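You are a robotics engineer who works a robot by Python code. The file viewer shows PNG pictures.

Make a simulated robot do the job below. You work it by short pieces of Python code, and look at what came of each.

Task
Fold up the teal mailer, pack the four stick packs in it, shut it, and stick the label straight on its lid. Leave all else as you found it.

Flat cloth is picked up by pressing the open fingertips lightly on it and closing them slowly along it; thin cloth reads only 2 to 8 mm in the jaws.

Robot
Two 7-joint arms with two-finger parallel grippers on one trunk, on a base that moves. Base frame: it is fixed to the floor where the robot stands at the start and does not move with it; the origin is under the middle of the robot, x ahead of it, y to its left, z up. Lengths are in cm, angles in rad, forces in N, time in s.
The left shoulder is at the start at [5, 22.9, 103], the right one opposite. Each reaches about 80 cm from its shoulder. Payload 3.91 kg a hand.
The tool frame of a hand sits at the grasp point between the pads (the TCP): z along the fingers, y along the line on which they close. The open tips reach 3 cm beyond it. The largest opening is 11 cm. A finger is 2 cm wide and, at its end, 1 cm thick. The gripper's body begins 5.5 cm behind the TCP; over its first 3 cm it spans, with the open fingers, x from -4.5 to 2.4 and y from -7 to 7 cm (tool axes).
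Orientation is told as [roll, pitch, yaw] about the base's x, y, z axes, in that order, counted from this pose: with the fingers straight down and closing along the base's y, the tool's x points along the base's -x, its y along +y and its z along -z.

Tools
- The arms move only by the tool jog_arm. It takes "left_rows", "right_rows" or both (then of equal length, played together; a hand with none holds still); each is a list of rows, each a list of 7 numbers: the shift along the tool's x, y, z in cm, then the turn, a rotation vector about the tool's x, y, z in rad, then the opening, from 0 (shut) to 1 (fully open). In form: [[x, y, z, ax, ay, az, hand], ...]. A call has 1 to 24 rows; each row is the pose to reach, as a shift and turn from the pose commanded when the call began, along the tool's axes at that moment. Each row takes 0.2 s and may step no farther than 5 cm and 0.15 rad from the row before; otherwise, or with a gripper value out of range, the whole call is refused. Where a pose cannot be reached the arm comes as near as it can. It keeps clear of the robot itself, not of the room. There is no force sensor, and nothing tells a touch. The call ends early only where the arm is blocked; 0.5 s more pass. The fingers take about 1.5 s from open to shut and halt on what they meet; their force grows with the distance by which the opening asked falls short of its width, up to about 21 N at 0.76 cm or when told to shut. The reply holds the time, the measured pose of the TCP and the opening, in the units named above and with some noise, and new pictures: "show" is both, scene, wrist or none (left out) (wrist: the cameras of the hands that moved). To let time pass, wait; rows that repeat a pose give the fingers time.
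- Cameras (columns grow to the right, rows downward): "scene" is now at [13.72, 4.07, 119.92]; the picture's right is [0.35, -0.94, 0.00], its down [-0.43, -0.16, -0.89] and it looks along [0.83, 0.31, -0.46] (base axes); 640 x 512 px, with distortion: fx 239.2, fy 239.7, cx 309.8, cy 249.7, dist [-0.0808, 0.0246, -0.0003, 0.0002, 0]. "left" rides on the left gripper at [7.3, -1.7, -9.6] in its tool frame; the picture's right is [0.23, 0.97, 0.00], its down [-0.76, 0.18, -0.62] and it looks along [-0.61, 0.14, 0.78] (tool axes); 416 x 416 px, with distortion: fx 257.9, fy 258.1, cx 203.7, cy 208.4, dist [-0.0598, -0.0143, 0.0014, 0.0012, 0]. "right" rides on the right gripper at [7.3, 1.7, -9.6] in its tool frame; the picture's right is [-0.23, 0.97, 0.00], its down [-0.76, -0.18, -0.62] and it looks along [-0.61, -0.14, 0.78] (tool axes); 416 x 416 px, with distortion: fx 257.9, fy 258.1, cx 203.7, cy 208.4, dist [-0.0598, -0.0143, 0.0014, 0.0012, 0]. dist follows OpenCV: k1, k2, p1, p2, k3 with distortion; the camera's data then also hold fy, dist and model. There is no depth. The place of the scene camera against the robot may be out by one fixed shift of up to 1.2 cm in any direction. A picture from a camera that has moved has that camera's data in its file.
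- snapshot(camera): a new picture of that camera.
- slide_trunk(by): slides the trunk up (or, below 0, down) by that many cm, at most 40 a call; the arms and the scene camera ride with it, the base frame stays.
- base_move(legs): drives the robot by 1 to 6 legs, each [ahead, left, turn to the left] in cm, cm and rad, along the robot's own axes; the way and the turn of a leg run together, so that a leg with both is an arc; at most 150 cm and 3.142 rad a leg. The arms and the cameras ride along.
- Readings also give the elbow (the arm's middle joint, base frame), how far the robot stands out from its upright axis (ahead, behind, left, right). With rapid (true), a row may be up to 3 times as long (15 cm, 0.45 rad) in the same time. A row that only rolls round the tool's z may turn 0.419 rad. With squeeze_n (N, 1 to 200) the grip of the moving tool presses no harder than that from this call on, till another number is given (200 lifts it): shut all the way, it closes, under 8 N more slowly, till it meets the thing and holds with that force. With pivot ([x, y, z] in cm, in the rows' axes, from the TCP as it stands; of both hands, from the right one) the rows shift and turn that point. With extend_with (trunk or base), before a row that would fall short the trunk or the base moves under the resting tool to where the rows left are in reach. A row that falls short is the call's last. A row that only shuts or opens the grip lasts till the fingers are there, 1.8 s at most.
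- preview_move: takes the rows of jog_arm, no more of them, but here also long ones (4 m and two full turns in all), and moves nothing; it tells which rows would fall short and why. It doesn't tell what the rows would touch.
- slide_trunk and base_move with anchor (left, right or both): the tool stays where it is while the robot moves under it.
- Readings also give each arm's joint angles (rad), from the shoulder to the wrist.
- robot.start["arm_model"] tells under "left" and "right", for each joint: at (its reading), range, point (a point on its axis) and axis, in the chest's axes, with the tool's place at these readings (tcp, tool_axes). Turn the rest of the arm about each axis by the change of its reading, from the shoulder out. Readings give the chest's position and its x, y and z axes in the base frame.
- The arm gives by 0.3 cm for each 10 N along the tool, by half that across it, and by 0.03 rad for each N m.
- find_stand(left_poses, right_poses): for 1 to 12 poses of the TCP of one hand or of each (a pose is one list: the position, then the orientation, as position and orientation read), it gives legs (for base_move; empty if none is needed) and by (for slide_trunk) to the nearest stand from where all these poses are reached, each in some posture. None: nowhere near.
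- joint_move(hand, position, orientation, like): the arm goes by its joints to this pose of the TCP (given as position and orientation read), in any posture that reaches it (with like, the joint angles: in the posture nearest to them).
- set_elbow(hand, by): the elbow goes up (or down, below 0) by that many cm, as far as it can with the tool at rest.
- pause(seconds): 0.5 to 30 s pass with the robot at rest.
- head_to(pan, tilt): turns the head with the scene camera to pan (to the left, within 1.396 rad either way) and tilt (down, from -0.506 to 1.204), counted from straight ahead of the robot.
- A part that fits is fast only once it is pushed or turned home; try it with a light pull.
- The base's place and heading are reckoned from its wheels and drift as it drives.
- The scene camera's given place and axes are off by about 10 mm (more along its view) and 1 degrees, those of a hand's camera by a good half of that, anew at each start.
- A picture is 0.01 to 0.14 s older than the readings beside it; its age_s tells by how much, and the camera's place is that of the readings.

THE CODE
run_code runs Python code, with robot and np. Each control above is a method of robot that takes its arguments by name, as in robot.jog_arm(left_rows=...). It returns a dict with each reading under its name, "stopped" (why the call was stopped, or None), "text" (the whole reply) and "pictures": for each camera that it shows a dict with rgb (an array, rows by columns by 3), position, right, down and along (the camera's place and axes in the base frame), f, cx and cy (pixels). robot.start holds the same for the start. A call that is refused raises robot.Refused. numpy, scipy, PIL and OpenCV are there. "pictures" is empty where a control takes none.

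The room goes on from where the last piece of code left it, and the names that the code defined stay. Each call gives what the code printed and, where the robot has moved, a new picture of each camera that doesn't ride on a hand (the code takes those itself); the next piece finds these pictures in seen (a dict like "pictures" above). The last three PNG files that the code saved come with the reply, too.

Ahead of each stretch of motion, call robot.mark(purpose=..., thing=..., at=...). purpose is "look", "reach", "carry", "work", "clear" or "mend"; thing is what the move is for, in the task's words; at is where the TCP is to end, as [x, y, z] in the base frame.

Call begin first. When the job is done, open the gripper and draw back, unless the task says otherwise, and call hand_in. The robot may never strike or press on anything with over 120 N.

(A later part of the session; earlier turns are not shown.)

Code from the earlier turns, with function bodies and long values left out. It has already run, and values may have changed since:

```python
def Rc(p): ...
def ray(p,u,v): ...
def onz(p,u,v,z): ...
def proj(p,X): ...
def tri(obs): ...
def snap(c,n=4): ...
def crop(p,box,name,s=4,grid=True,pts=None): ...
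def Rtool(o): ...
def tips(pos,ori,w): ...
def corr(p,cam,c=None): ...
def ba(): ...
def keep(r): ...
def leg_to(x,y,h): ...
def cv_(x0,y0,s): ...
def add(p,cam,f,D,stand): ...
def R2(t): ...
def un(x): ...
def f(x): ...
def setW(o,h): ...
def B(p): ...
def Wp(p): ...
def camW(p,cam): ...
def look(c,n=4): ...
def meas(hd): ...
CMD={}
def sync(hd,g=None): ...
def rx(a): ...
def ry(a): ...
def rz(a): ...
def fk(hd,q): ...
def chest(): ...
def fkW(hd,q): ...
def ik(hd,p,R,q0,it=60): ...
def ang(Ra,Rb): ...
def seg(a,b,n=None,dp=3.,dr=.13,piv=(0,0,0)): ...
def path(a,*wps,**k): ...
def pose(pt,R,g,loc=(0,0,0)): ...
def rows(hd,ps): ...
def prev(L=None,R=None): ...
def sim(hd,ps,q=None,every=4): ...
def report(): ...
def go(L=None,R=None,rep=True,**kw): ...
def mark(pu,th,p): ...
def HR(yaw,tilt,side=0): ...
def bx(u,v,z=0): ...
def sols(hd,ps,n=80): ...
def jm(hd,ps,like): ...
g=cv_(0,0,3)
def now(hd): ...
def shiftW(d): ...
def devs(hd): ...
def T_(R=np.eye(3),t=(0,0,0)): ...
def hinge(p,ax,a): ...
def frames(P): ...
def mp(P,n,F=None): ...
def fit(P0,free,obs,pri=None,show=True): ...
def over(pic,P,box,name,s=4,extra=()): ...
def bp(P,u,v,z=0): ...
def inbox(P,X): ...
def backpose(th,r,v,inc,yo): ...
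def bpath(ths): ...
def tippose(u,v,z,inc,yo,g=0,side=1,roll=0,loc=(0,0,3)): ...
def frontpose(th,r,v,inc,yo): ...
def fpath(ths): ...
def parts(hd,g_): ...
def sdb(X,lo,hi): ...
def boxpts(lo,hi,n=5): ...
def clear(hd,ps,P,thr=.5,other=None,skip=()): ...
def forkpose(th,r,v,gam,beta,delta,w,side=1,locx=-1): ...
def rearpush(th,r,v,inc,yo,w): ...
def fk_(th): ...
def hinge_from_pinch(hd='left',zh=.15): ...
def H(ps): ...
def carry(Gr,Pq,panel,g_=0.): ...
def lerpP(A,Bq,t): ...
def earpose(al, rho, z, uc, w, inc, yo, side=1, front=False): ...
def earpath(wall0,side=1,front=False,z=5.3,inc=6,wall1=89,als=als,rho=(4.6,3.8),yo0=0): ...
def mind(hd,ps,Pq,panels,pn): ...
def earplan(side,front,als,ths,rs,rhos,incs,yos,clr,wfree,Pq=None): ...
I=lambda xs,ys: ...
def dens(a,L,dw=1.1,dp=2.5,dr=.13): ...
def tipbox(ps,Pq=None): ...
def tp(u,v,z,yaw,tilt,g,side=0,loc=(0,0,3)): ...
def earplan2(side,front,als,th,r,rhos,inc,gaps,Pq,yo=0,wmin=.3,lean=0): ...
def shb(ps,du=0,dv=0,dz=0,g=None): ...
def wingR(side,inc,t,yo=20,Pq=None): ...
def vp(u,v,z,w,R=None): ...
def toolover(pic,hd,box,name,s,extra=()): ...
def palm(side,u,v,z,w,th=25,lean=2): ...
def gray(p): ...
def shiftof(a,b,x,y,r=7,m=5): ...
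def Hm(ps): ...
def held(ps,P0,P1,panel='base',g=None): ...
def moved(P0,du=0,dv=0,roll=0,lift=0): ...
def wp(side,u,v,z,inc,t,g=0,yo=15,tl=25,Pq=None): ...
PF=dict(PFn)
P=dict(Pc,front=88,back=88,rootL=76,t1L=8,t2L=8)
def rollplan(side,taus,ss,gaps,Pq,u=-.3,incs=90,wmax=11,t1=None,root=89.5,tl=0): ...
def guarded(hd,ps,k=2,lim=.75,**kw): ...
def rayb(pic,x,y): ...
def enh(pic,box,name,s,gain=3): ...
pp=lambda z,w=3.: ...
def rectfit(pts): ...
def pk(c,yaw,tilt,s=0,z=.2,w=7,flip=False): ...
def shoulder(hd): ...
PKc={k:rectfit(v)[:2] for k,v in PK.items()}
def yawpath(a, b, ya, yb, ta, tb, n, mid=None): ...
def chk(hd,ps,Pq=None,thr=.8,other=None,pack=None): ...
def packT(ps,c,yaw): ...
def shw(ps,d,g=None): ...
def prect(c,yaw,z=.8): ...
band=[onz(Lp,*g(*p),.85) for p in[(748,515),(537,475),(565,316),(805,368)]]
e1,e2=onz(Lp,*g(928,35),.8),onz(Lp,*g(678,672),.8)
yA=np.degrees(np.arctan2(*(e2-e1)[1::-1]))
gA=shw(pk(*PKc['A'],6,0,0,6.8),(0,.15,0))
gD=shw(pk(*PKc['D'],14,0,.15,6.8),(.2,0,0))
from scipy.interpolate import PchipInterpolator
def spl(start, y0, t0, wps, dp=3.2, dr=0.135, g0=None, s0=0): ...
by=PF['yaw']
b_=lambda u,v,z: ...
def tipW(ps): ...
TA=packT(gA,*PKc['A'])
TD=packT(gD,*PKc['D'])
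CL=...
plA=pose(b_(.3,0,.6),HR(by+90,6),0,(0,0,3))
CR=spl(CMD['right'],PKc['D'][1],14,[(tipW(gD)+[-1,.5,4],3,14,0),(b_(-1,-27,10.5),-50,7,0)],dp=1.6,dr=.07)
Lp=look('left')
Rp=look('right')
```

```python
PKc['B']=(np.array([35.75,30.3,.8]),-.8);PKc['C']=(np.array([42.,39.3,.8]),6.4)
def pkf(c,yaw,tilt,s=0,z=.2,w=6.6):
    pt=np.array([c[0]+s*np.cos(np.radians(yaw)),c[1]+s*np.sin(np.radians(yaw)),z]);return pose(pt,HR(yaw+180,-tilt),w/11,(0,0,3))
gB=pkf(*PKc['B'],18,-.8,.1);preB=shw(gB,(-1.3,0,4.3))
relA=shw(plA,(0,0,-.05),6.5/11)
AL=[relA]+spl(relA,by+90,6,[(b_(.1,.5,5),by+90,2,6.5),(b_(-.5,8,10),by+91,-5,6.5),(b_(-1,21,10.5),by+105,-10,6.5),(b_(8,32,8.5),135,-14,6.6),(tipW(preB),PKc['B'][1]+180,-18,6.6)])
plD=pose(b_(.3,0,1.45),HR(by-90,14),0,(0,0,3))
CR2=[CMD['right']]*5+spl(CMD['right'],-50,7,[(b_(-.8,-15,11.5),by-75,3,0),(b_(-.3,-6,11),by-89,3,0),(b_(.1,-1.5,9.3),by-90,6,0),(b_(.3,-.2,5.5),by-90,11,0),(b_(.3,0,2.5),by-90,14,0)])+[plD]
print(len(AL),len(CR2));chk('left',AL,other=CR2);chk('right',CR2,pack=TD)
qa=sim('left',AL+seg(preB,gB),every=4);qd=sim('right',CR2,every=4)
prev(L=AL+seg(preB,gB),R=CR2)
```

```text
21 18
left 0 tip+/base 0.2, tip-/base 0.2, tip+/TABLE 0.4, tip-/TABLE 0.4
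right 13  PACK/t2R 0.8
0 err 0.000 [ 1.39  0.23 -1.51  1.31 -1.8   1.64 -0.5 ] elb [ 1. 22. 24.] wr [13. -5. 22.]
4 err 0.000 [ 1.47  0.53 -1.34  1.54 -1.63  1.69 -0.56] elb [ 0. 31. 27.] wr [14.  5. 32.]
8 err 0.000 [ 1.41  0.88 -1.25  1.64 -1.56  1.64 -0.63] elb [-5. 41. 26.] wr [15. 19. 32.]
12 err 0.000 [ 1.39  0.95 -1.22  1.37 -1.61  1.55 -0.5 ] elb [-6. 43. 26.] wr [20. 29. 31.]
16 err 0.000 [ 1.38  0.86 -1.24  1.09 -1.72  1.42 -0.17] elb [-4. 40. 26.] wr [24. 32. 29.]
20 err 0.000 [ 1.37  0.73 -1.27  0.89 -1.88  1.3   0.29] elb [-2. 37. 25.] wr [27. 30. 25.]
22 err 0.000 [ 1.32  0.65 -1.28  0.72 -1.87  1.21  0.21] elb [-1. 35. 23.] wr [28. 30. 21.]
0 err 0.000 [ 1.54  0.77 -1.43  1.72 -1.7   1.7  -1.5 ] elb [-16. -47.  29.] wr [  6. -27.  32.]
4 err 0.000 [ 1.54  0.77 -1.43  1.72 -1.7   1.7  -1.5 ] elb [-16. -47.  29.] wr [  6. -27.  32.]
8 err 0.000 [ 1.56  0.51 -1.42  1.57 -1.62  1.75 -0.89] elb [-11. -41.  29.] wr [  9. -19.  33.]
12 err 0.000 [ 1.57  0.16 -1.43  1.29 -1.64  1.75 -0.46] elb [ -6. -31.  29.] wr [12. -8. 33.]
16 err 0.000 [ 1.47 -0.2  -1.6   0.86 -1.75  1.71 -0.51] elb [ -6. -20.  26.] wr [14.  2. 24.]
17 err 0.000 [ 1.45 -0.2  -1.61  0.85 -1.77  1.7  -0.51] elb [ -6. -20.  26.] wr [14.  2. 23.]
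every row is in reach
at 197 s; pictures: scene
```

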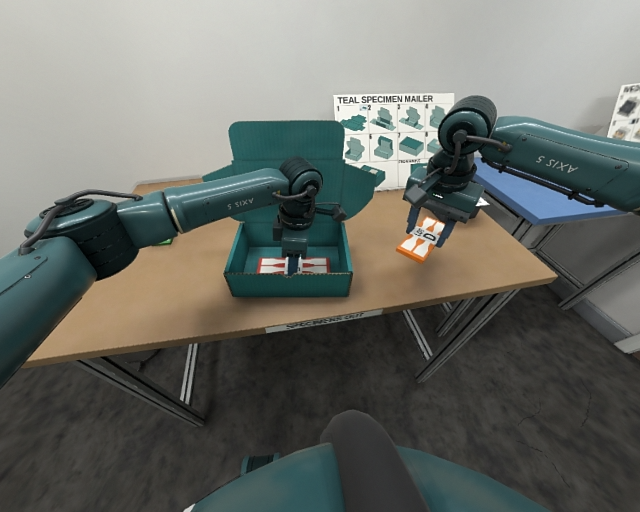

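```python
mark('carry','stick pack D into the teal mailer',plD[0])
go(L=[relA]+AL,R=[CMD['right']]+CR2)
S0=look('scene');Lp=look('left');Rp=look('right')
over(Lp,P,(0,0,416,320),'l.png',3,extra=[prect(*PKc[k]) for k in 'BC']);over(Rp,P,(0,0,416,320),'r.png',2);crop(S0,(205,195,375,305),'s.png',6)
```

```text
left tcp [32.71 30.18  7.59] dev [-0.01 -0.15  0.34] rot [ 0.1  -0.22 -0.45] w 6.51 q [1.367, 0.735, -1.255, 0.901, -1.89, 1.311, 0.288] elb [-2. 37. 25.]
right tcp [13.53 -2.66  4.49] dev [-0.14 -0.33  0.13] rot [-0.27 -0.01 -0.06] w 5.15 q [1.459, -0.19, -1.613, 0.873, -1.759, 1.702, -0.497] elb [ -5. -20.  26.]
clock 201.8 chest [-37.79   0.16  29.07]
at 202 s; pictures: scene, l.png, r.png, s.png
```

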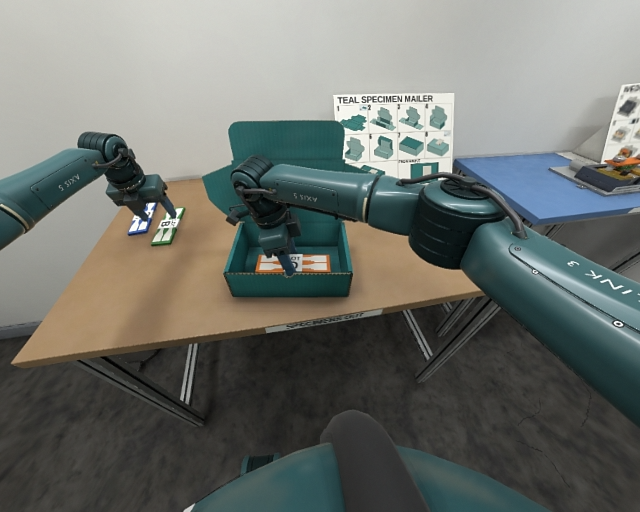

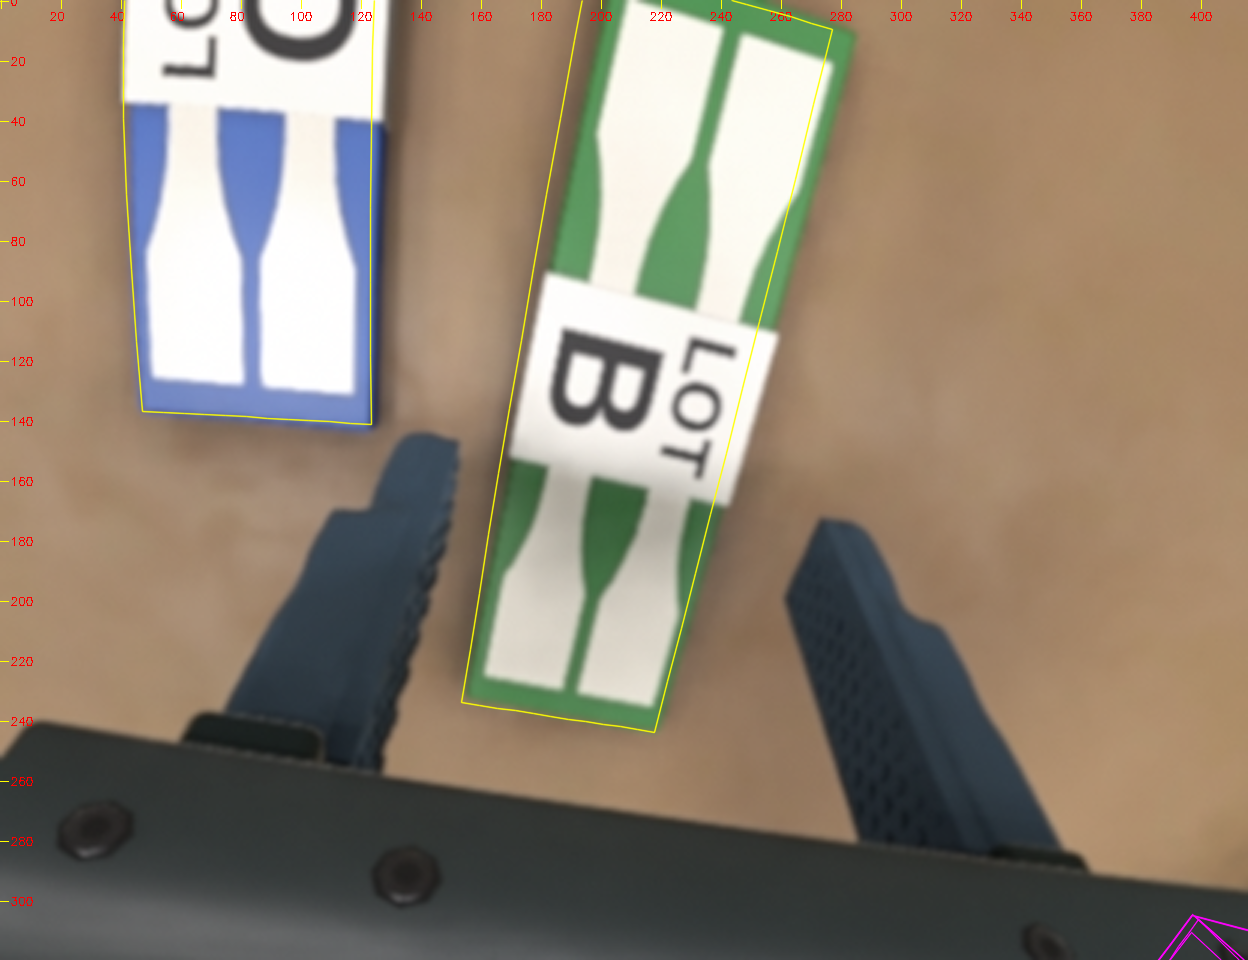

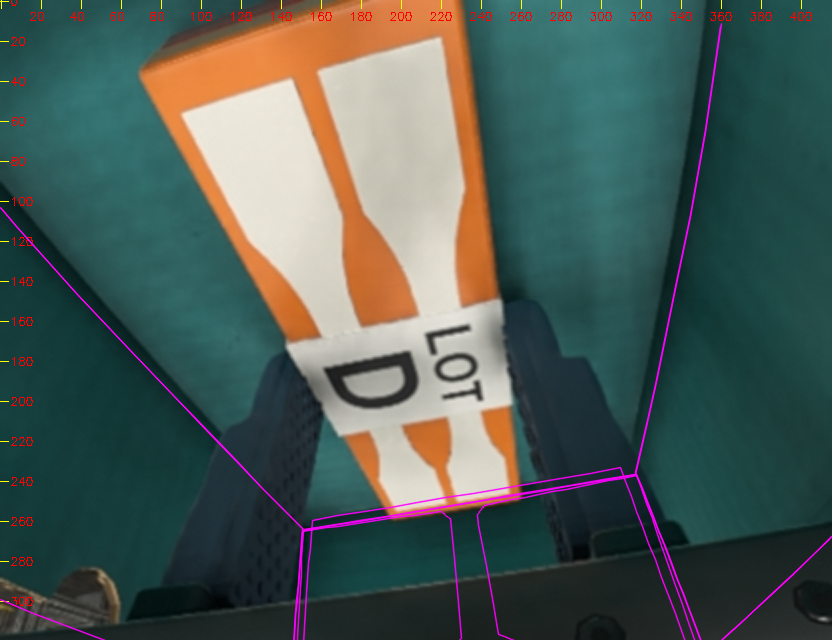

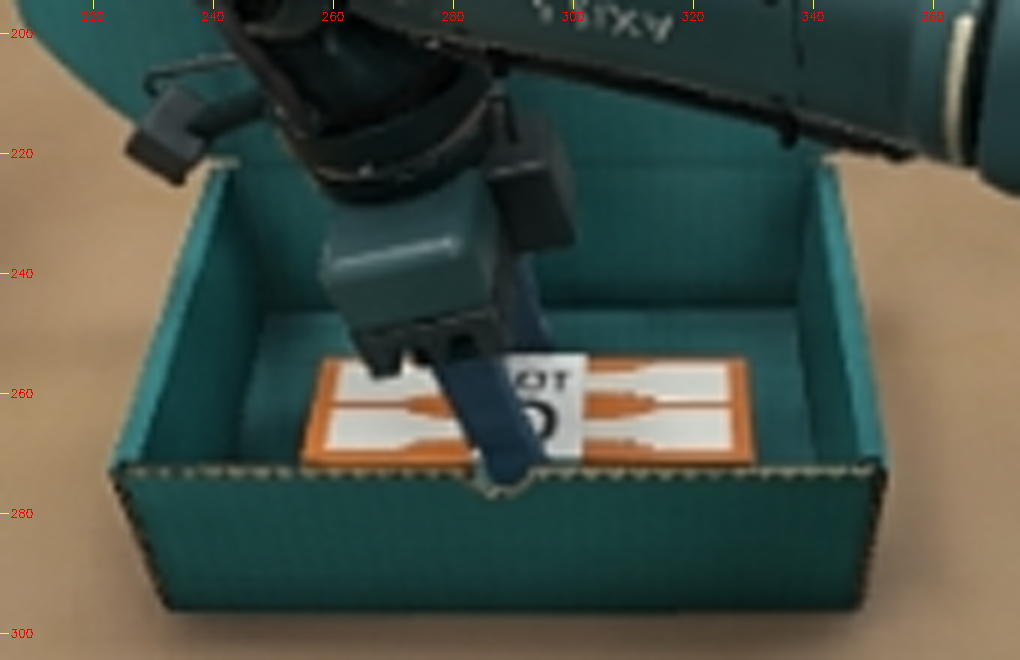

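```python
band=[onz(Lp,*g(*p),.85) for p in[(545,272),(778,335),(729,506),(509,457)]]
e1,e2=onz(Lp,*g(657,732),.8),onz(Lp,*g(856,35),.8);yB=np.degrees(np.arctan2(*(e2-e1)[1::-1]));print(rectfit(band),yB)
c1,c2,c3=onz(Lp,*g(143,412),.8),onz(Lp,*g(372,430),.8),onz(Lp,*g(124,101),.85);print(c1,c2,c3)
PKc['B']=(rectfit(band)[0],yB);assert abs(yB)<4
gB=shw(pkf(*PKc['B'],18,-.8,.05),(0,.12,0))
def flapgrip(side,Pq,a=10.2,d=4.3,phi=12,w=0,up=0):
    S='L' if side>0 else 'R';M=frames(Pq)['dust'+S]
    ea,ed,en=M[:3,0],side*M[:3,1],M[:3,2];ph=np.radians(phi)
    z=-(ea*np.cos(ph)+ed*np.sin(ph));x=-(ed*np.cos(ph)-ea*np.sin(ph));R=np.c_[x,np.cross(z,x),z]
    return pose((M@[15.45+a,side*(10.95+d),0,1])[:3]-z*up,R,w/11,(0,0,3))
P.update(lid=-2,back=88.5)
fR=flapgrip(-1,P,w=3,up=5);print(tipbox(fR),np.round(fR[1]-HR(by-90,-12,-3.5),2))
relD=shw(plD,(0,0,-.05),6.5/11)
AR=[relD]*2+spl(relD,by-90,14,[(b_(.1,-.3,6),by-90,8,6.5),(b_(-.8,-7,12),by-90,-3,6),(b_(-.5,-17,20),by-90,-11,4.5),(b_(4,-18,23.6),by-90,-12,3.2)])
AR+=seg(AR[-1],fR,2)
AL=seg(CMD['left'],gB,3)+[shw(gB,(0,0,0),0)]
chk('right',AR);sim('right',AR,every=3);prev(R=AR)
for lam,du in[(0,0),(0,45),(8,90),(25,92),(47,92)]:
    q_=dict(P,lid=lam-2,dustR=du,dustL=du);q_=moved(q_,lam/47*9)
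    for s,hd in((1,'left'),(-1,'right')):
        a=flapgrip(s,q_);q,e=ik(hd,a[0],a[1],[1.5,.5,-1.4,1.7,-1.6,1.7,-.5+du/57],200);print(lam,du,hd,'%.3f'%e,q,fkW(hd,q)[2][3].round(),fkW(hd,q)[2][5].round(),clear(hd,a,q_,.5,skip=('dustL','dustR')))
```

```text
(array([35.87, 29.98,  0.85]), np.float64(-2.1), np.float64(4.02), np.float64(5.32)) -2.3614789716871263
[33.56 40.91  0.8 ] [34.01 35.83  0.8 ] [39.83 41.58  0.85]
[  8.92 -16.29  22.71] [[-0.  0.  0.]
 [ 0. -0.  0.]
 [ 0.  0. -0.]]
0 err 0.000 [ 1.46 -0.2  -1.61  0.84 -1.76  1.7  -0.51] elb [ -6. -20.  26.] wr [14.  2. 23.]
3 err 0.000 [ 1.53 -0.04 -1.5   1.07 -1.69  1.71 -0.45] elb [ -5. -25.  28.] wr [13. -2. 29.]
6 err 0.000 [ 1.55  0.29 -1.37  1.41 -1.59  1.7  -0.44] elb [ -8. -35.  29.] wr [ 11. -12.  35.]
9 err 0.000 [ 1.59  0.52 -1.27  1.51 -1.48  1.74 -0.55] elb [-11. -41.  30.] wr [  9. -21.  40.]
12 err 0.000 [ 1.71  0.46 -1.25  1.2  -1.43  1.82 -0.76] elb [-11. -40.  34.] wr [ 13. -26.  45.]
14 err 0.000 [ 1.75  0.22 -1.31  0.72 -1.46  1.84 -0.99] elb [ -8. -33.  35.] wr [ 20. -25.  44.]
every row is in reach
0 0 left 0.000 [ 1.65  0.45 -1.32  0.88 -1.47  1.8  -1.1 ] [ 1. 29. 32.] [26. 15. 40.] 
0 0 right 0.000 [ 1.65  0.26 -1.31  0.85 -1.49  1.76 -0.93] [ -8. -34.  32.] [ 20. -24.  40.] 
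0 45 left 0.000 [ 1.62  0.61 -1.29  1.31 -1.55  1.72 -0.08] [-1. 34. 31.] [20. 13. 40.] 
0 45 right 0.000 [ 1.63  0.39 -1.3   1.25 -1.58  1.69  0.1 ] [ -9. -38.  31.] [ 14. -21.  40.] 
8 90 left 0.000 [ 1.63  0.61 -1.35  1.58 -1.76  1.66  0.94] [-0. 34. 31.] [13.  8. 39.] 
8 90 right 0.000 [ 1.65  0.34 -1.38  1.46 -1.78  1.67  1.09] [ -9. -36.  32.] [ 10. -13.  39.] 
25 92 left 0.000 [ 1.55  0.71 -1.39  1.85 -2.06  1.49  1.15] [-2. 37. 29.] [ 8.  9. 34.] 
25 92 right 0.000 [ 1.6   0.42 -1.45  1.72 -2.09  1.55  1.32] [-10. -39.  30.] [  5. -12.  34.] 
47 92 left 0.000 [ 1.4   0.79 -1.52  2.03 -2.65  1.3   1.41] [-3. 39. 25.] [ 4.  9. 25.] 
47 92 right 0.000 [ 1.48  0.46 -1.61  1.89 -2.64  1.44  1.57] [-10. -40.  26.] [  0. -12.  25.]
at 202 s; pictures: scene
```

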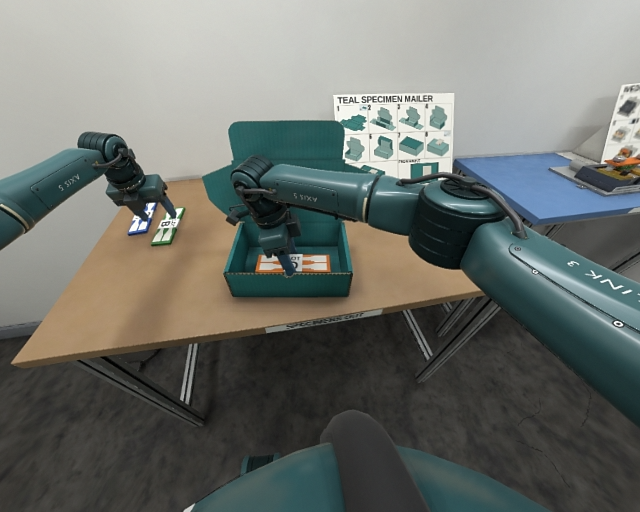

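```python
import inspect
for a in AL: print(np.round(tipW(a),2),a[2]*11)
for a in AR: print(np.round(tipW(a),2),round(a[2]*11,2))
mark('reach','stick pack',AL[-1][0])
ok=go(L=AL,R=AR)
sc=look('scene');l=look('left');r_=look('right')
```

```text
[34.12 30.25  2.95] 6.6
[34.6  30.19  1.5 ] 6.6
[35.07 30.13  0.05] 6.6
[35.07 30.13  0.05] 0
[13.55 -3.05  1.4 ] 6.5
[13.55 -3.05  1.4 ] 6.5
[13.44 -3.16  4.38] 6.5
[13.08 -3.78  7.23] 6.48
[12.36 -5.85  9.22] 6.33
[11.66 -8.25 10.85] 6.14
[ 11.16 -10.56  12.65] 5.92
[ 10.75 -12.93  14.41] 5.67
[ 10.38 -15.36  16.11] 5.38
[ 10.09 -17.71  17.91] 5.0
[  9.95 -19.73  20.08] 4.48
[ 11.73 -20.86  22.06] 3.82
[ 14.22 -21.41  23.6 ] 3.2
[ 16.79 -20.98  23.25] 3.1
[ 19.36 -20.54  22.91] 3.0
left tcp [33.98 29.98  3.05] dev [-0.16 -0.2   0.15] rot [ 0.44  0.1  -0.51] w 5.09 q [1.321, 0.644, -1.26, 0.728, -1.883, 1.22, 0.178] elb [-1. 35. 23.]
right tcp [ 19.28 -21.39  26.18] dev [-0.15 -0.2   0.34] rot [-0.19  0.24 -0.15] w 3.0 q [1.765, 0.23, -1.332, 0.73, -1.438, 1.847, -0.984] elb [ -8. -33.  35.]
clock 205.6 chest [-37.73   0.13  28.68]
at 206 s; pictures: scene
```

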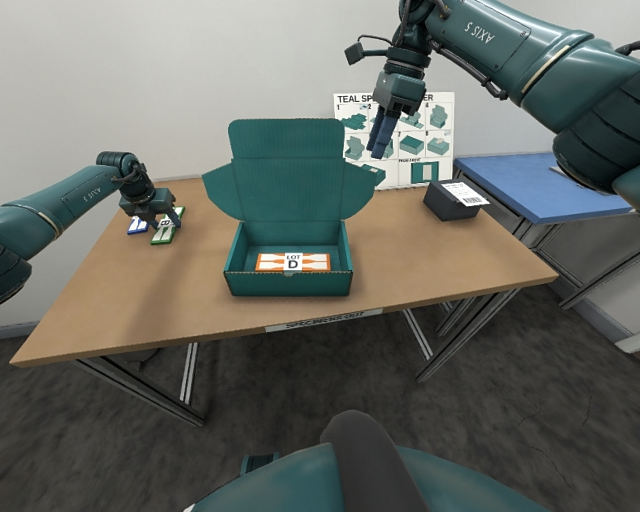

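```python
crop(l,(0,0,416,416),'a.png',2)
crop(sc,(200,180,380,310),'b.png',5)
gBm=meas('left');print(gBm[0],tipW(gBm+(0,)) if len(gBm)==2 else tipW(gBm))
print(PKc, by, plD[0], tipbox(plD))
```

```text
[33.98 29.98  3.05] [34.9  29.95  0.19]
{'A': (array([18.8 , 43.46,  0.85]), np.float64(0.6648406867159737)), 'B': (array([35.87, 29.98,  0.85]), np.float64(-2.3614789716871263)), 'C': (array([42. , 39.3,  0.8]), 6.4), 'D': (array([ 20.75, -38.22,   0.8 ]), np.float64(5.5))} -9.5 [13.67 -2.33  4.36] [0.3  0.   1.25]
at 206 s; pictures: a.png, b.png
```

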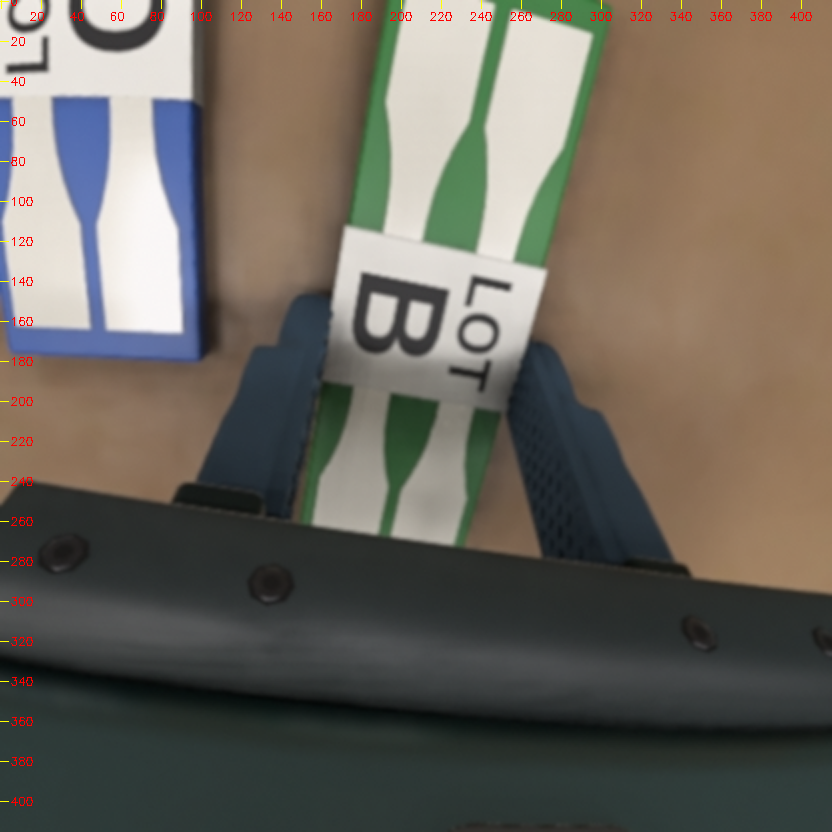

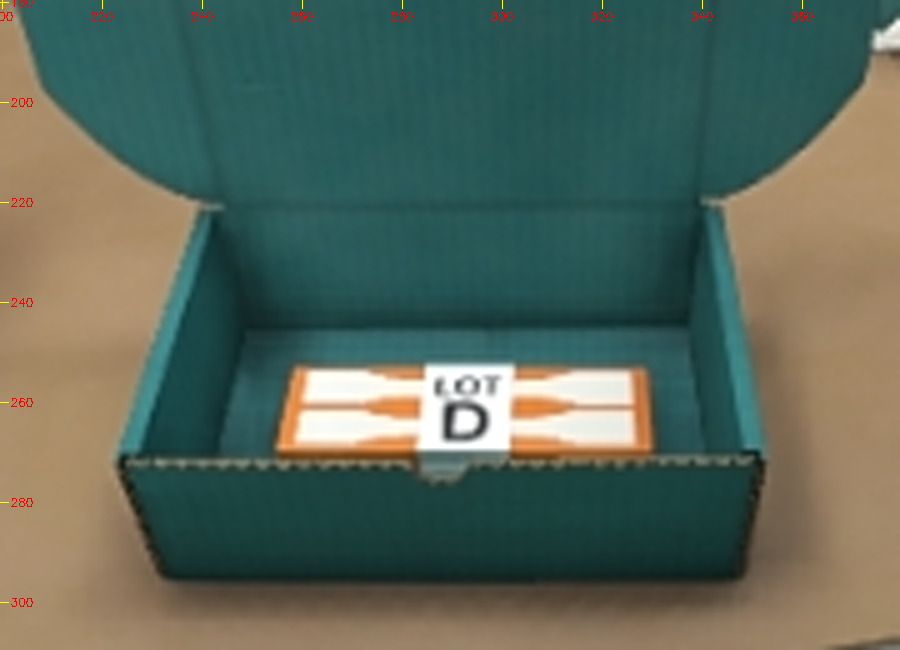

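```python
TB=packT(CMD['left'],(35.87,30.1),-1)
s0=CMD['left']
wps=[((34.2,29.8,2.8),179,-18,0),((26,27.5,8.5),160,-18,0),((17,18,13.5),125,-18,0),(b_(0,7.,13.2),92,-18,0),(b_(0.3,1.6,8.5),by+90,-18,0),(b_(0.3,0.8,4.2),by+90,-18,0)]
CB=spl(s0,179,-18,wps)
plB=pose(b_(0.3,0.8,0)*[1,1,0]+[0,0,2.18],HR(by+90,-18),0,(0,0,3))
CB+=[shw(plB,(0,0,.7)),plB]
print(len(CB),np.round(b_(0,0,0),2))
CBw=[(a[0],a[1],5.1/11) for a in CB]
chk('left',CBw,P,.9,other=[CMD['right']],pack=TB)
q=sim('left',CB)
prev(L=CB)
```

```text
20 [13.25 -3.    0.  ]
left 7  PACK/dustL 0.6
left 8  PACK/dustL -0.3
left 9  PACK/dustL 0.5
0 err 0.000 [ 1.35  0.7  -1.26  0.85 -1.89  1.28  0.27] elb [-2. 36. 24.] wr [27. 30. 24.]
4 err 0.000 [ 1.36  1.01 -1.21  1.46 -1.75  1.43  0.15] elb [-8. 44. 26.] wr [18. 30. 30.]
8 err 0.000 [ 1.4   1.02 -1.17  1.72 -1.59  1.53 -0.08] elb [-8. 44. 26.] wr [13. 24. 34.]
12 err 0.000 [ 1.43  0.75 -1.19  1.67 -1.54  1.56 -0.36] elb [-3. 38. 26.] wr [14. 14. 34.]
16 err 0.000 [ 1.36  0.5  -1.27  1.51 -1.59  1.49 -0.61] elb [ 0. 31. 23.] wr [15.  5. 28.]
19 err 0.000 [ 1.28  0.49 -1.31  1.49 -1.65  1.41 -0.63] elb [-0. 30. 21.] wr [15.  4. 23.]
every row is in reach
at 206 s; pictures: scene
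```

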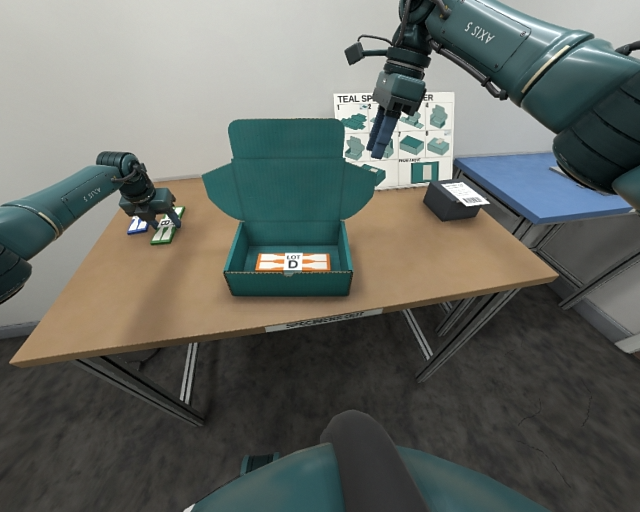

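```python
wps=[((34.2,29.8,2.8),179,-18,0),((25,28,8.5),155,-18,0),((15,19.5,13.0),118,-18,0),(b_(-.7,8.,13.0),90,-18,0),(b_(0.3,1.6,8.5),by+90,-18,0),(b_(0.3,0.8,4.6),by+90,-18,0)]
CB=spl(s0,179,-18,wps)+[shw(plB,(0,0,.8)),plB]
CBw=[(a[0],a[1],5.1/11) for a in CB]
n=chk('left',CBw,P,1.3,other=[CMD['right']],pack=TB);print(n,len(CB))
if n==0:
    mark('carry','stick pack',plB[0])
    go(L=CB)
    l=look('left');crop(l,(0,0,416,416),'a.png',2)
    print(tipbox(meas('left')+(0,)))
```

```text
0 20
left tcp [13.65 -1.41  5.39] dev [-0.18 -0.06  0.36] rot [-0.14 -0.2  -0.38] w 5.09 q [1.306, 0.499, -1.344, 1.497, -1.628, 1.389, -0.63] elb [-0. 31. 22.]
right tcp [ 19.16 -21.51  26.07] dev [-0.28 -0.33  0.23] rot [-0.2   0.18 -0.16] w 3.0 q [1.768, 0.229, -1.332, 0.724, -1.438, 1.85, -0.984] elb [ -7. -33.  35.]
clock 210.0 chest [-37.71   0.11  28.43]
[0.14 0.7  2.34]
at 210 s; pictures: scene, a.png
```

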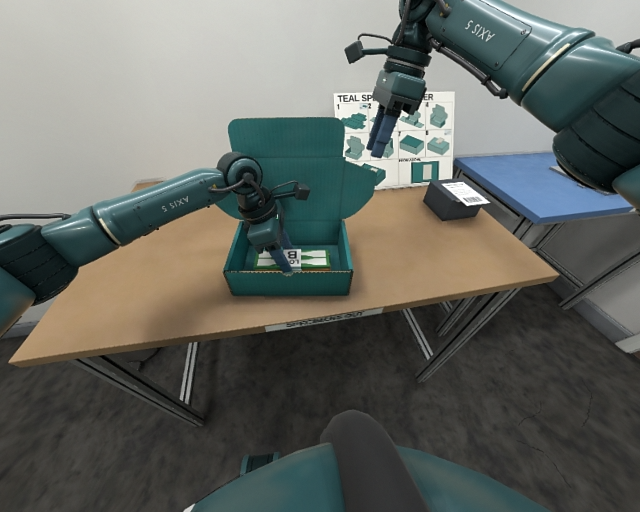

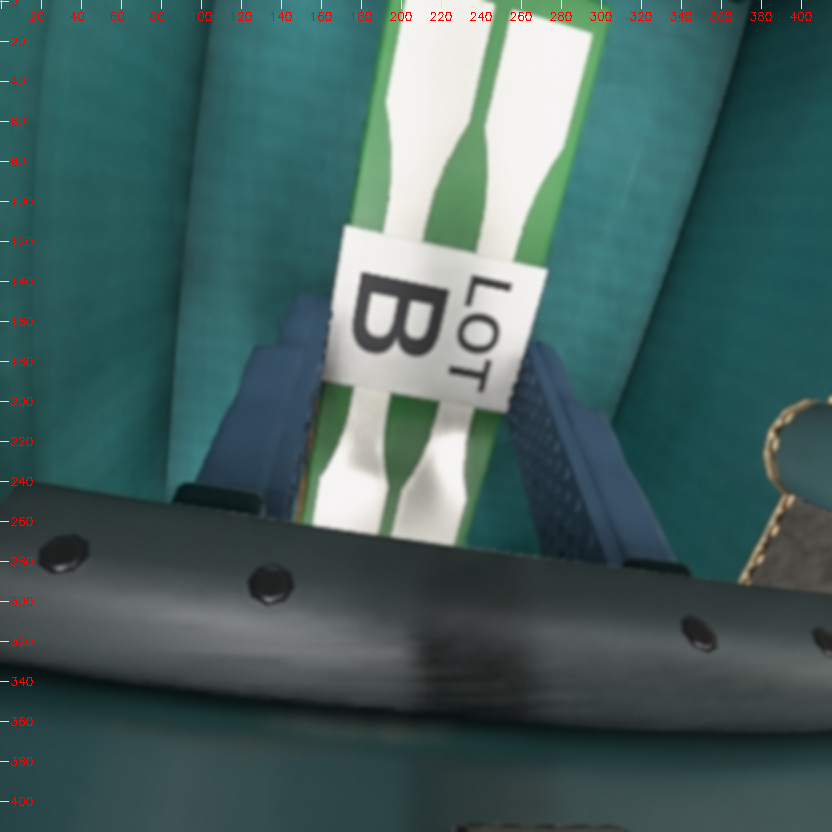

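```python
cC=np.array([41.9,39.2]);yC=6
gC=pkf(cC,yC,33,s=-2.5,z=.3,w=6.8)
hC=(gC[0]-gC[1]@[0,0,3.2],gC[1],gC[2])
o=shw(plB,(0,0,0),6.5/11)
wps=[(b_(0.3,1.4,6.5),by+90,-18,6.5),(b_(0,6.5,11.5),92,-18,6.5),((16,19,12),128,-22,6.6),((27,32.5,8),168,-29,6.8),(tipW(hC),yC+180,-33,6.8)]
RC=[o]+spl(o,by+90,-18,wps)
print(len(RC));n=chk('left',RC,P,1.0,other=[CMD['right']])
q=sim('left',RC+[gC])
prev(L=RC+[gC])
```

```text
20
0 err 0.000 [ 1.3   0.5  -1.35  1.49 -1.63  1.39 -0.63] elb [-0. 30. 21.] wr [15.  4. 23.]
4 err 0.000 [ 1.43  0.68 -1.25  1.63 -1.54  1.52 -0.41] elb [-1. 36. 26.] wr [14. 11. 32.]
8 err 0.000 [ 1.38  1.05 -1.2   1.81 -1.57  1.43 -0.12] elb [-8. 45. 26.] wr [11. 23. 33.]
12 err 0.000 [ 1.32  1.21 -1.2   1.72 -1.7   1.27  0.15] elb [-12.  48.  26.] wr [13. 32. 30.]
16 err 0.000 [ 1.28  1.08 -1.23  1.35 -1.89  1.12  0.34] elb [-9. 46. 24.] wr [19. 36. 26.]
20 err 0.000 [ 1.29  0.7  -1.23  0.58 -1.91  0.91  0.16] elb [-2. 36. 22.] wr [28. 38. 19.]
every row is in reach
at 210 s; pictures: scene
```

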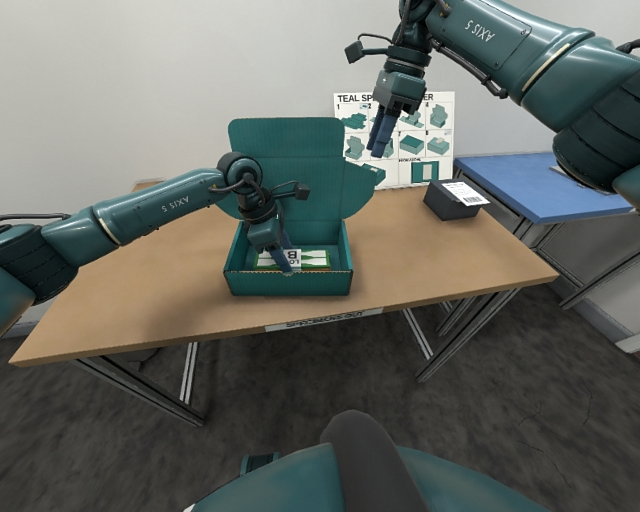

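```python
for t,v in((33,2.0),(33,2.5),(30,2.5),(27,2.5)):
    a=pose(b_(0.3,v,0)*[1,1,0]+[0,0,3.4],HR(by+90,-t),6.5/11,(0,0,3));print(t,v,clear('left',a,P,1.5))
    g2=pkf(cC,yC,t,s=-2.5,z=.3,w=6.8);print('  ',ik('left',g2[0],g2[1],np.array([1.29,0.7,-1.23,0.58,-1.91,0.91,0.16])))
mark('reach','stick pack',gC[0])
go(L=RC)
l=look('left');sc=look('scene');crop(l,(0,0,416,416),'a.png',2);crop(sc,(200,180,380,310),'b.png',5)
```

```text
33 2.0 motor/rootL 1.4, motor/t2L 0.9
   (array([ 1.29,  0.7 , -1.23,  0.58, -1.91,  0.91,  0.16]), np.float64(5.005991609934313e-05))
33 2.5 motor/feL 1.5, motor/beL 1.3, motor/rootL 1.0, motor/t2L 0.4
   (array([ 1.29,  0.7 , -1.23,  0.58, -1.91,  0.91,  0.16]), np.float64(5.005991609934313e-05))
30 2.5 motor/t2L 0.9
   (array([ 1.32,  0.63, -1.22,  0.43, -1.87,  0.95,  0.06]), np.float64(1.536710330896085e-06))
27 2.5 motor/t2L 1.4
   (array([ 1.39,  0.49, -1.21,  0.14, -1.81,  0.98, -0.11]), np.float64(0.0078428533084292))
left tcp [36.1  38.5   5.89] dev [ 0.04 -0.09  0.39] rot [ 0.15 -0.04 -0.26] w 6.8 q [1.299, 0.822, -1.251, 0.826, -1.944, 0.976, 0.29] elb [-4. 40. 23.]
right tcp [ 19.21 -21.51  26.05] dev [-0.22 -0.33  0.21] rot [-0.2   0.18 -0.16] w 3.0 q [1.765, 0.23, -1.332, 0.73, -1.438, 1.847, -0.983] elb [ -8. -33.  35.]
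clock 214.7 chest [-37.72   0.12  28.58]
at 215 s; pictures: scene, a.png, b.png
```

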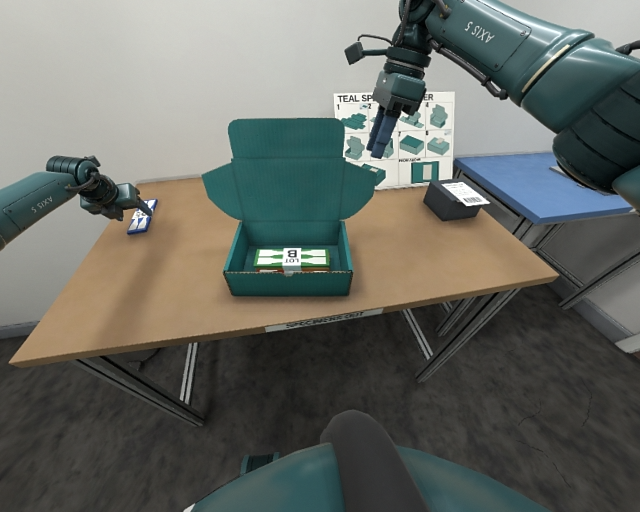

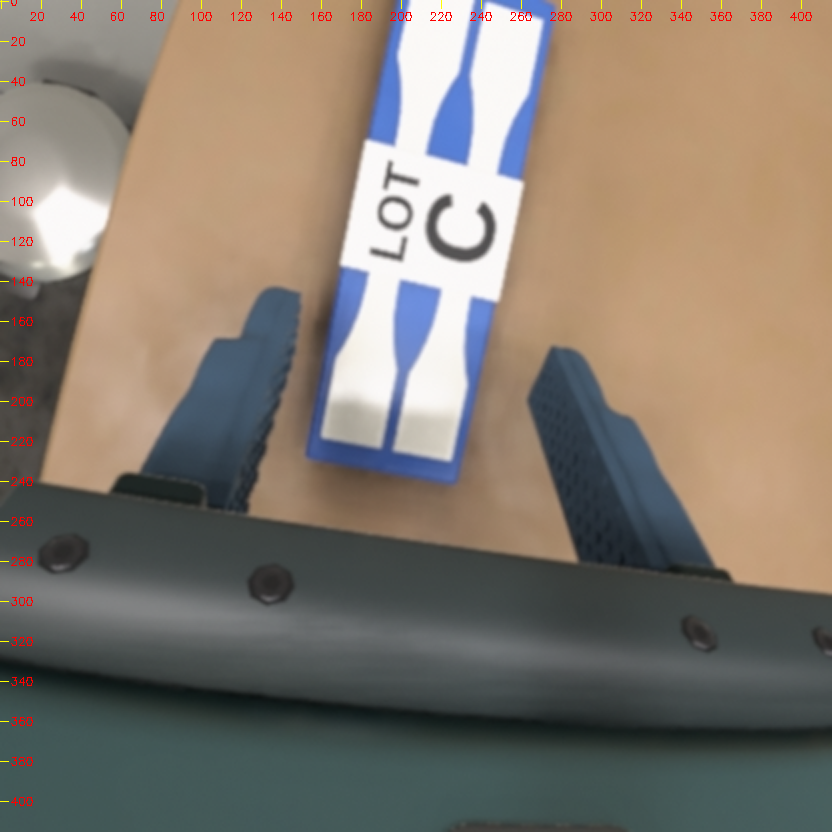

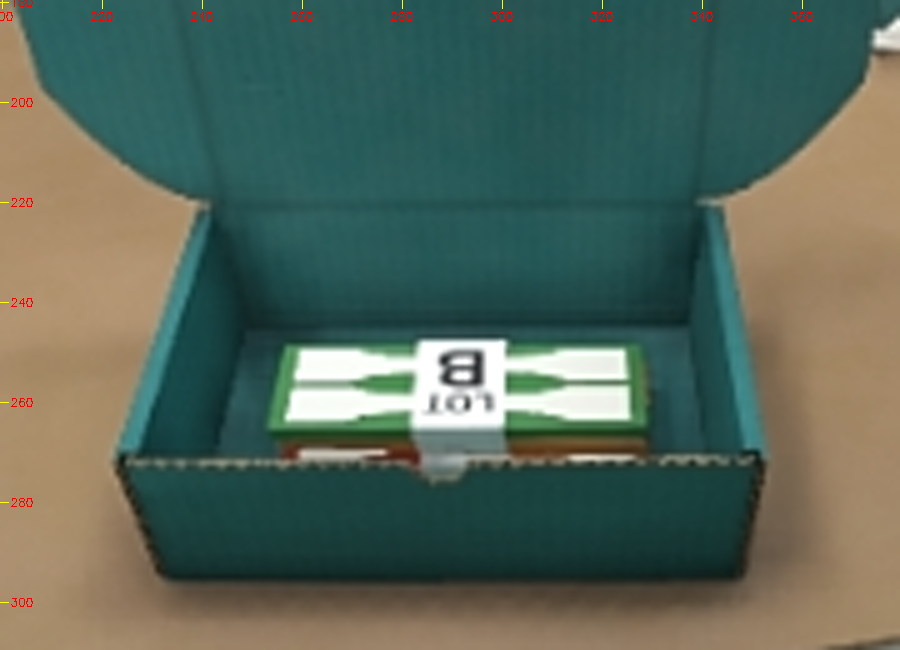

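```python
nr=[onz(l,x,y,.8) for x,y in[(153,228),(228,241)]];bd=[onz(l,x,y,.85) for x,y in[(182,69),(262,90),(249,150),(170,132)]]
print(np.round(nr,2),np.round(bd,2),np.mean(bd,0))
d=np.mean(bd,0)-np.mean(nr,0);print(np.degrees(np.arctan2(d[1],d[0])),np.linalg.norm(d))
for i,j in((0,3),(1,2)):
    d=bd[i]-nr[i];print(np.degrees(np.arctan2(d[1],d[0])))
# pile check
for x,y in[(256,249),(328,249),(329,264),(253.5,264.5)]: print(inbox(P,onz(sc,x,y,2.9)).round(2))
```

```text
[[33.53 40.92  0.8 ]
 [33.98 35.84  0.8 ]] [[43.75 41.93  0.85]
 [44.22 36.6   0.85]
 [40.21 36.29  0.85]
 [39.75 41.55  0.85]] [41.98 39.09  0.85]
4.919738923751413 8.260411438068013
5.635413972175331
4.236518189989425
[3.45 8.29 2.7 ]
[ 3.18 -8.5   2.7 ]
[-1.52 -8.39  2.7 ]
[-1.42  8.13  2.7 ]
at 215 s; pictures: none, as the robot has not moved
```

```python
cC=np.array([41.95,39.18]);yC=5.3
gC=pkf(cC,yC,32,s=-2.4,z=.15,w=6.8)
L=seg(CMD['left'],gC,2)+[shw(gC,(0,0,0),0)]
mark('reach','stick pack',gC[0]);go(L=L)
l=look('left');crop(l,(0,0,416,416),'a.png',2)
gCm=meas('left');print(tipW(gCm+(0,)))
TC=packT(CMD['left'],cC,yC)
zt=tipW(gCm+(0,))[2]+.3+2.7+.0-.33
plC=pose(b_(0.4,1.9,0)*[1,1,0]+[0,0,zt],HR(by+90,-32),0,(0,0,3))
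t0=tipW(gC)
wps=[(t0+[-.8,-.2,2.8],yC+180,-32,0),((26.5,32,8.5),158,-32,0),((15,22,13.0),118,-32,0),(b_(-.7,9.5,13.2),90,-32,0),(b_(0.4,2.8,9.2),by+90,-32,0),(b_(0.4,1.9,5.7),by+90,-32,0)]
CC=spl(CMD['left'],yC+180,-32,wps)+[shw(plC,(0,0,.8)),plC]
print(len(CC),zt,chk('left',[(a[0],a[1],5.1/11) for a in CC],P,1.3,other=[CMD['right']],pack=TC));q=sim('left',CC)
```

```text
left tcp [37.96 38.45  2.93] dev [-0.02 -0.36  0.24] rot [ 0.19  0.1  -0.11] w 5.12 q [1.3, 0.663, -1.227, 0.515, -1.88, 0.915, 0.096] elb [-2. 35. 22.]
right tcp [ 19.4  -21.35  26.15] dev [-0.03 -0.16  0.31] rot [-0.19  0.24 -0.15] w 3.0 q [1.765, 0.23, -1.332, 0.728, -1.438, 1.848, -0.983] elb [ -8. -33.  35.]
clock 216.7 chest [-37.71   0.11  28.58]
[39.54 38.6   0.38]
left 21 motor/t2L 0.9
22 3.0528041568386195 1
0 err 0.000 [ 1.32  0.76 -1.24  0.69 -1.91  0.98  0.2 ] elb [-3. 38. 23.] wr [27. 38. 22.]
4 err 0.000 [ 1.27  1.15 -1.21  1.42 -1.78  1.08  0.14] elb [-11.  47.  25.] wr [17. 37. 26.]
8 err 0.000 [ 1.26  1.33 -1.15  1.78 -1.5   1.15 -0.21] elb [-16.  50.  27.] wr [10. 35. 30.]
12 err 0.000 [ 1.3   1.16 -1.14  1.81 -1.36  1.29 -0.52] elb [-11.  47.  26.] wr [11. 28. 32.]
16 err 0.000 [ 1.36  0.79 -1.18  1.64 -1.37  1.37 -0.66] elb [-3. 39. 24.] wr [15. 16. 31.]
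20 err 0.000 [ 1.23  0.63 -1.27  1.53 -1.46  1.25 -0.78] elb [-2. 34. 21.] wr [16. 10. 23.]
21 err 0.000 [ 1.22  0.63 -1.27  1.52 -1.47  1.23 -0.79] elb [-2. 34. 20.] wr [16. 10. 22.]
at 217 s; pictures: scene, a.png
```

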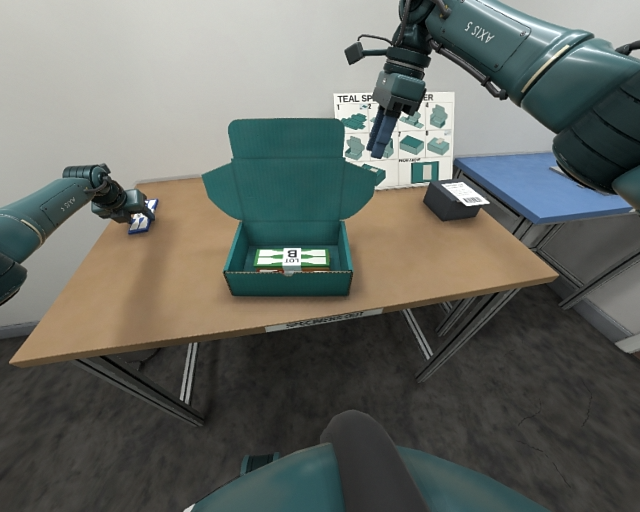

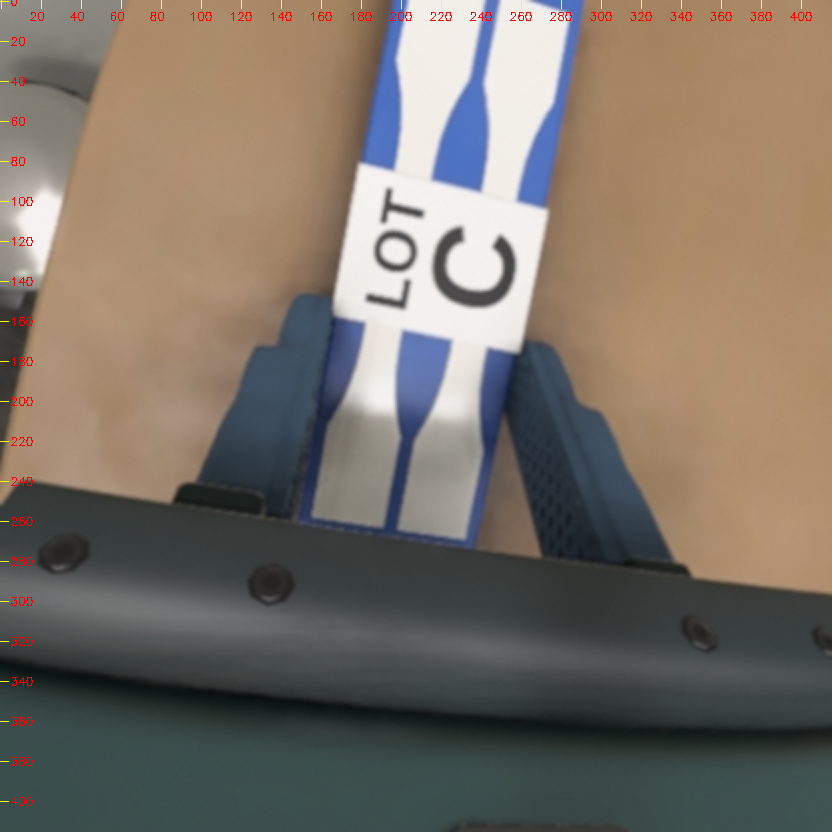

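```python
mark('carry','stick pack',plC[0]);go(L=CC)
l=look('left');sc=look('scene');crop(l,(0,0,416,416),'a.png',2);crop(sc,(200,180,380,310),'b.png',5)
print(tipW(meas('left')+(0,)))
```

```text
left tcp [14.03  0.29  6.4 ] dev [-0.19 -0.09  0.8 ] rot [-0.29 -0.2  -0.3 ] w 5.12 q [1.211, 0.627, -1.246, 1.527, -1.477, 1.248, -0.791] elb [-2. 34. 20.]
right tcp [ 19.1  -21.47  26.19] dev [-0.34 -0.28  0.35] rot [-0.2   0.18 -0.16] w 3.0 q [1.763, 0.23, -1.332, 0.731, -1.438, 1.847, -0.983] elb [ -8. -33.  35.]
clock 221.4 chest [-37.86   0.04  28.79]
[13.77 -1.29  3.86]
at 221 s; pictures: scene, a.png, b.png
```

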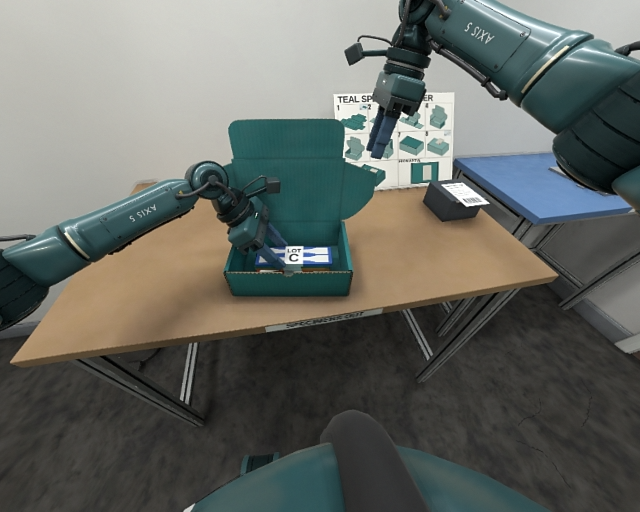

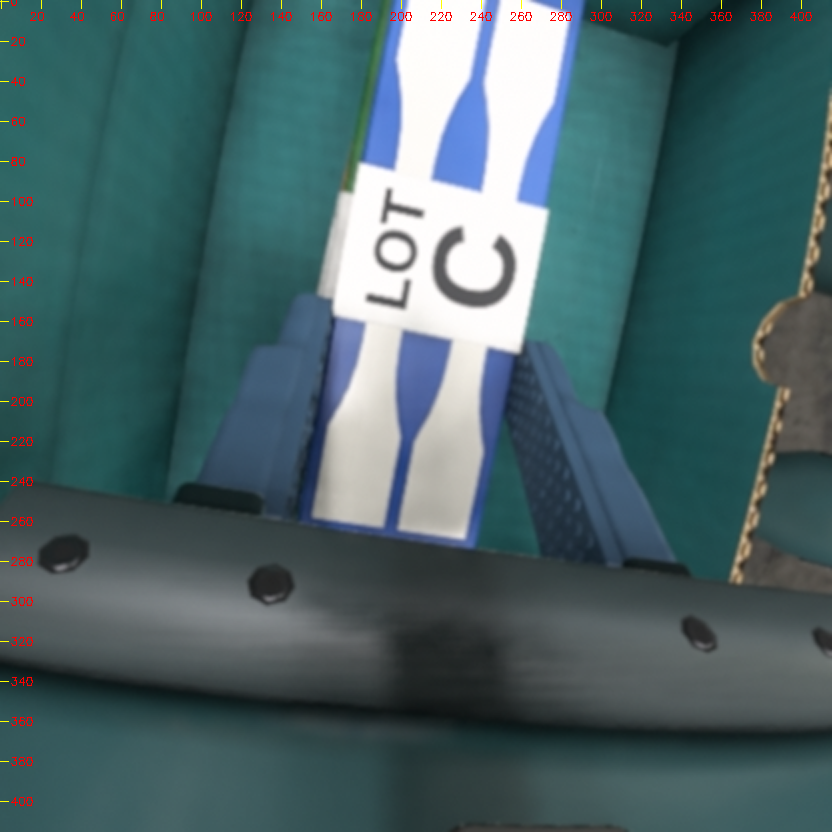

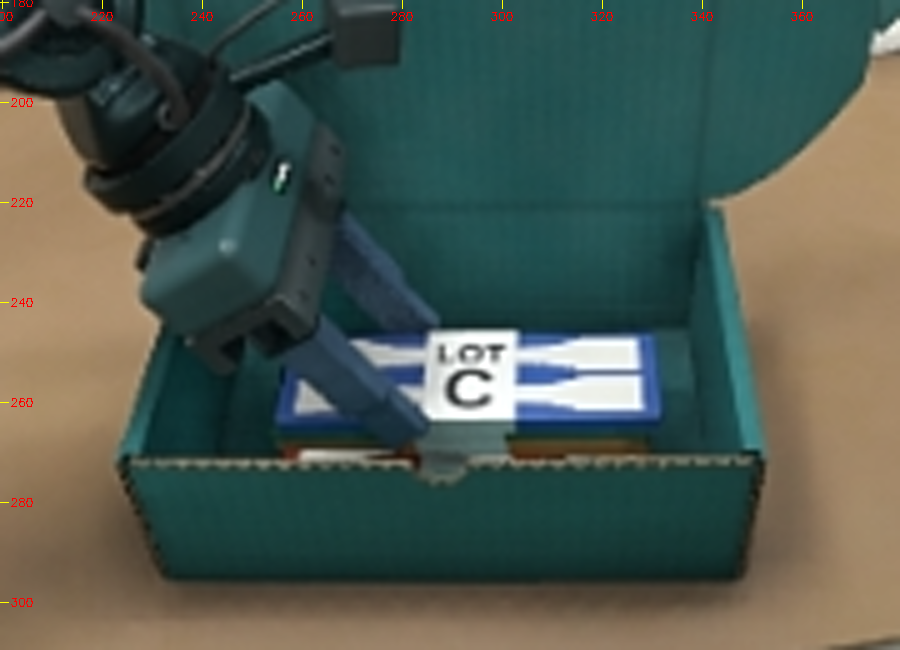

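```python
r_=look('right')
over(sc,P,(180,100,400,310),'a.png',4)
over(r_,P,(0,0,416,416),'b.png',2)
```

```text
at 221 s; pictures: a.png, b.png
```

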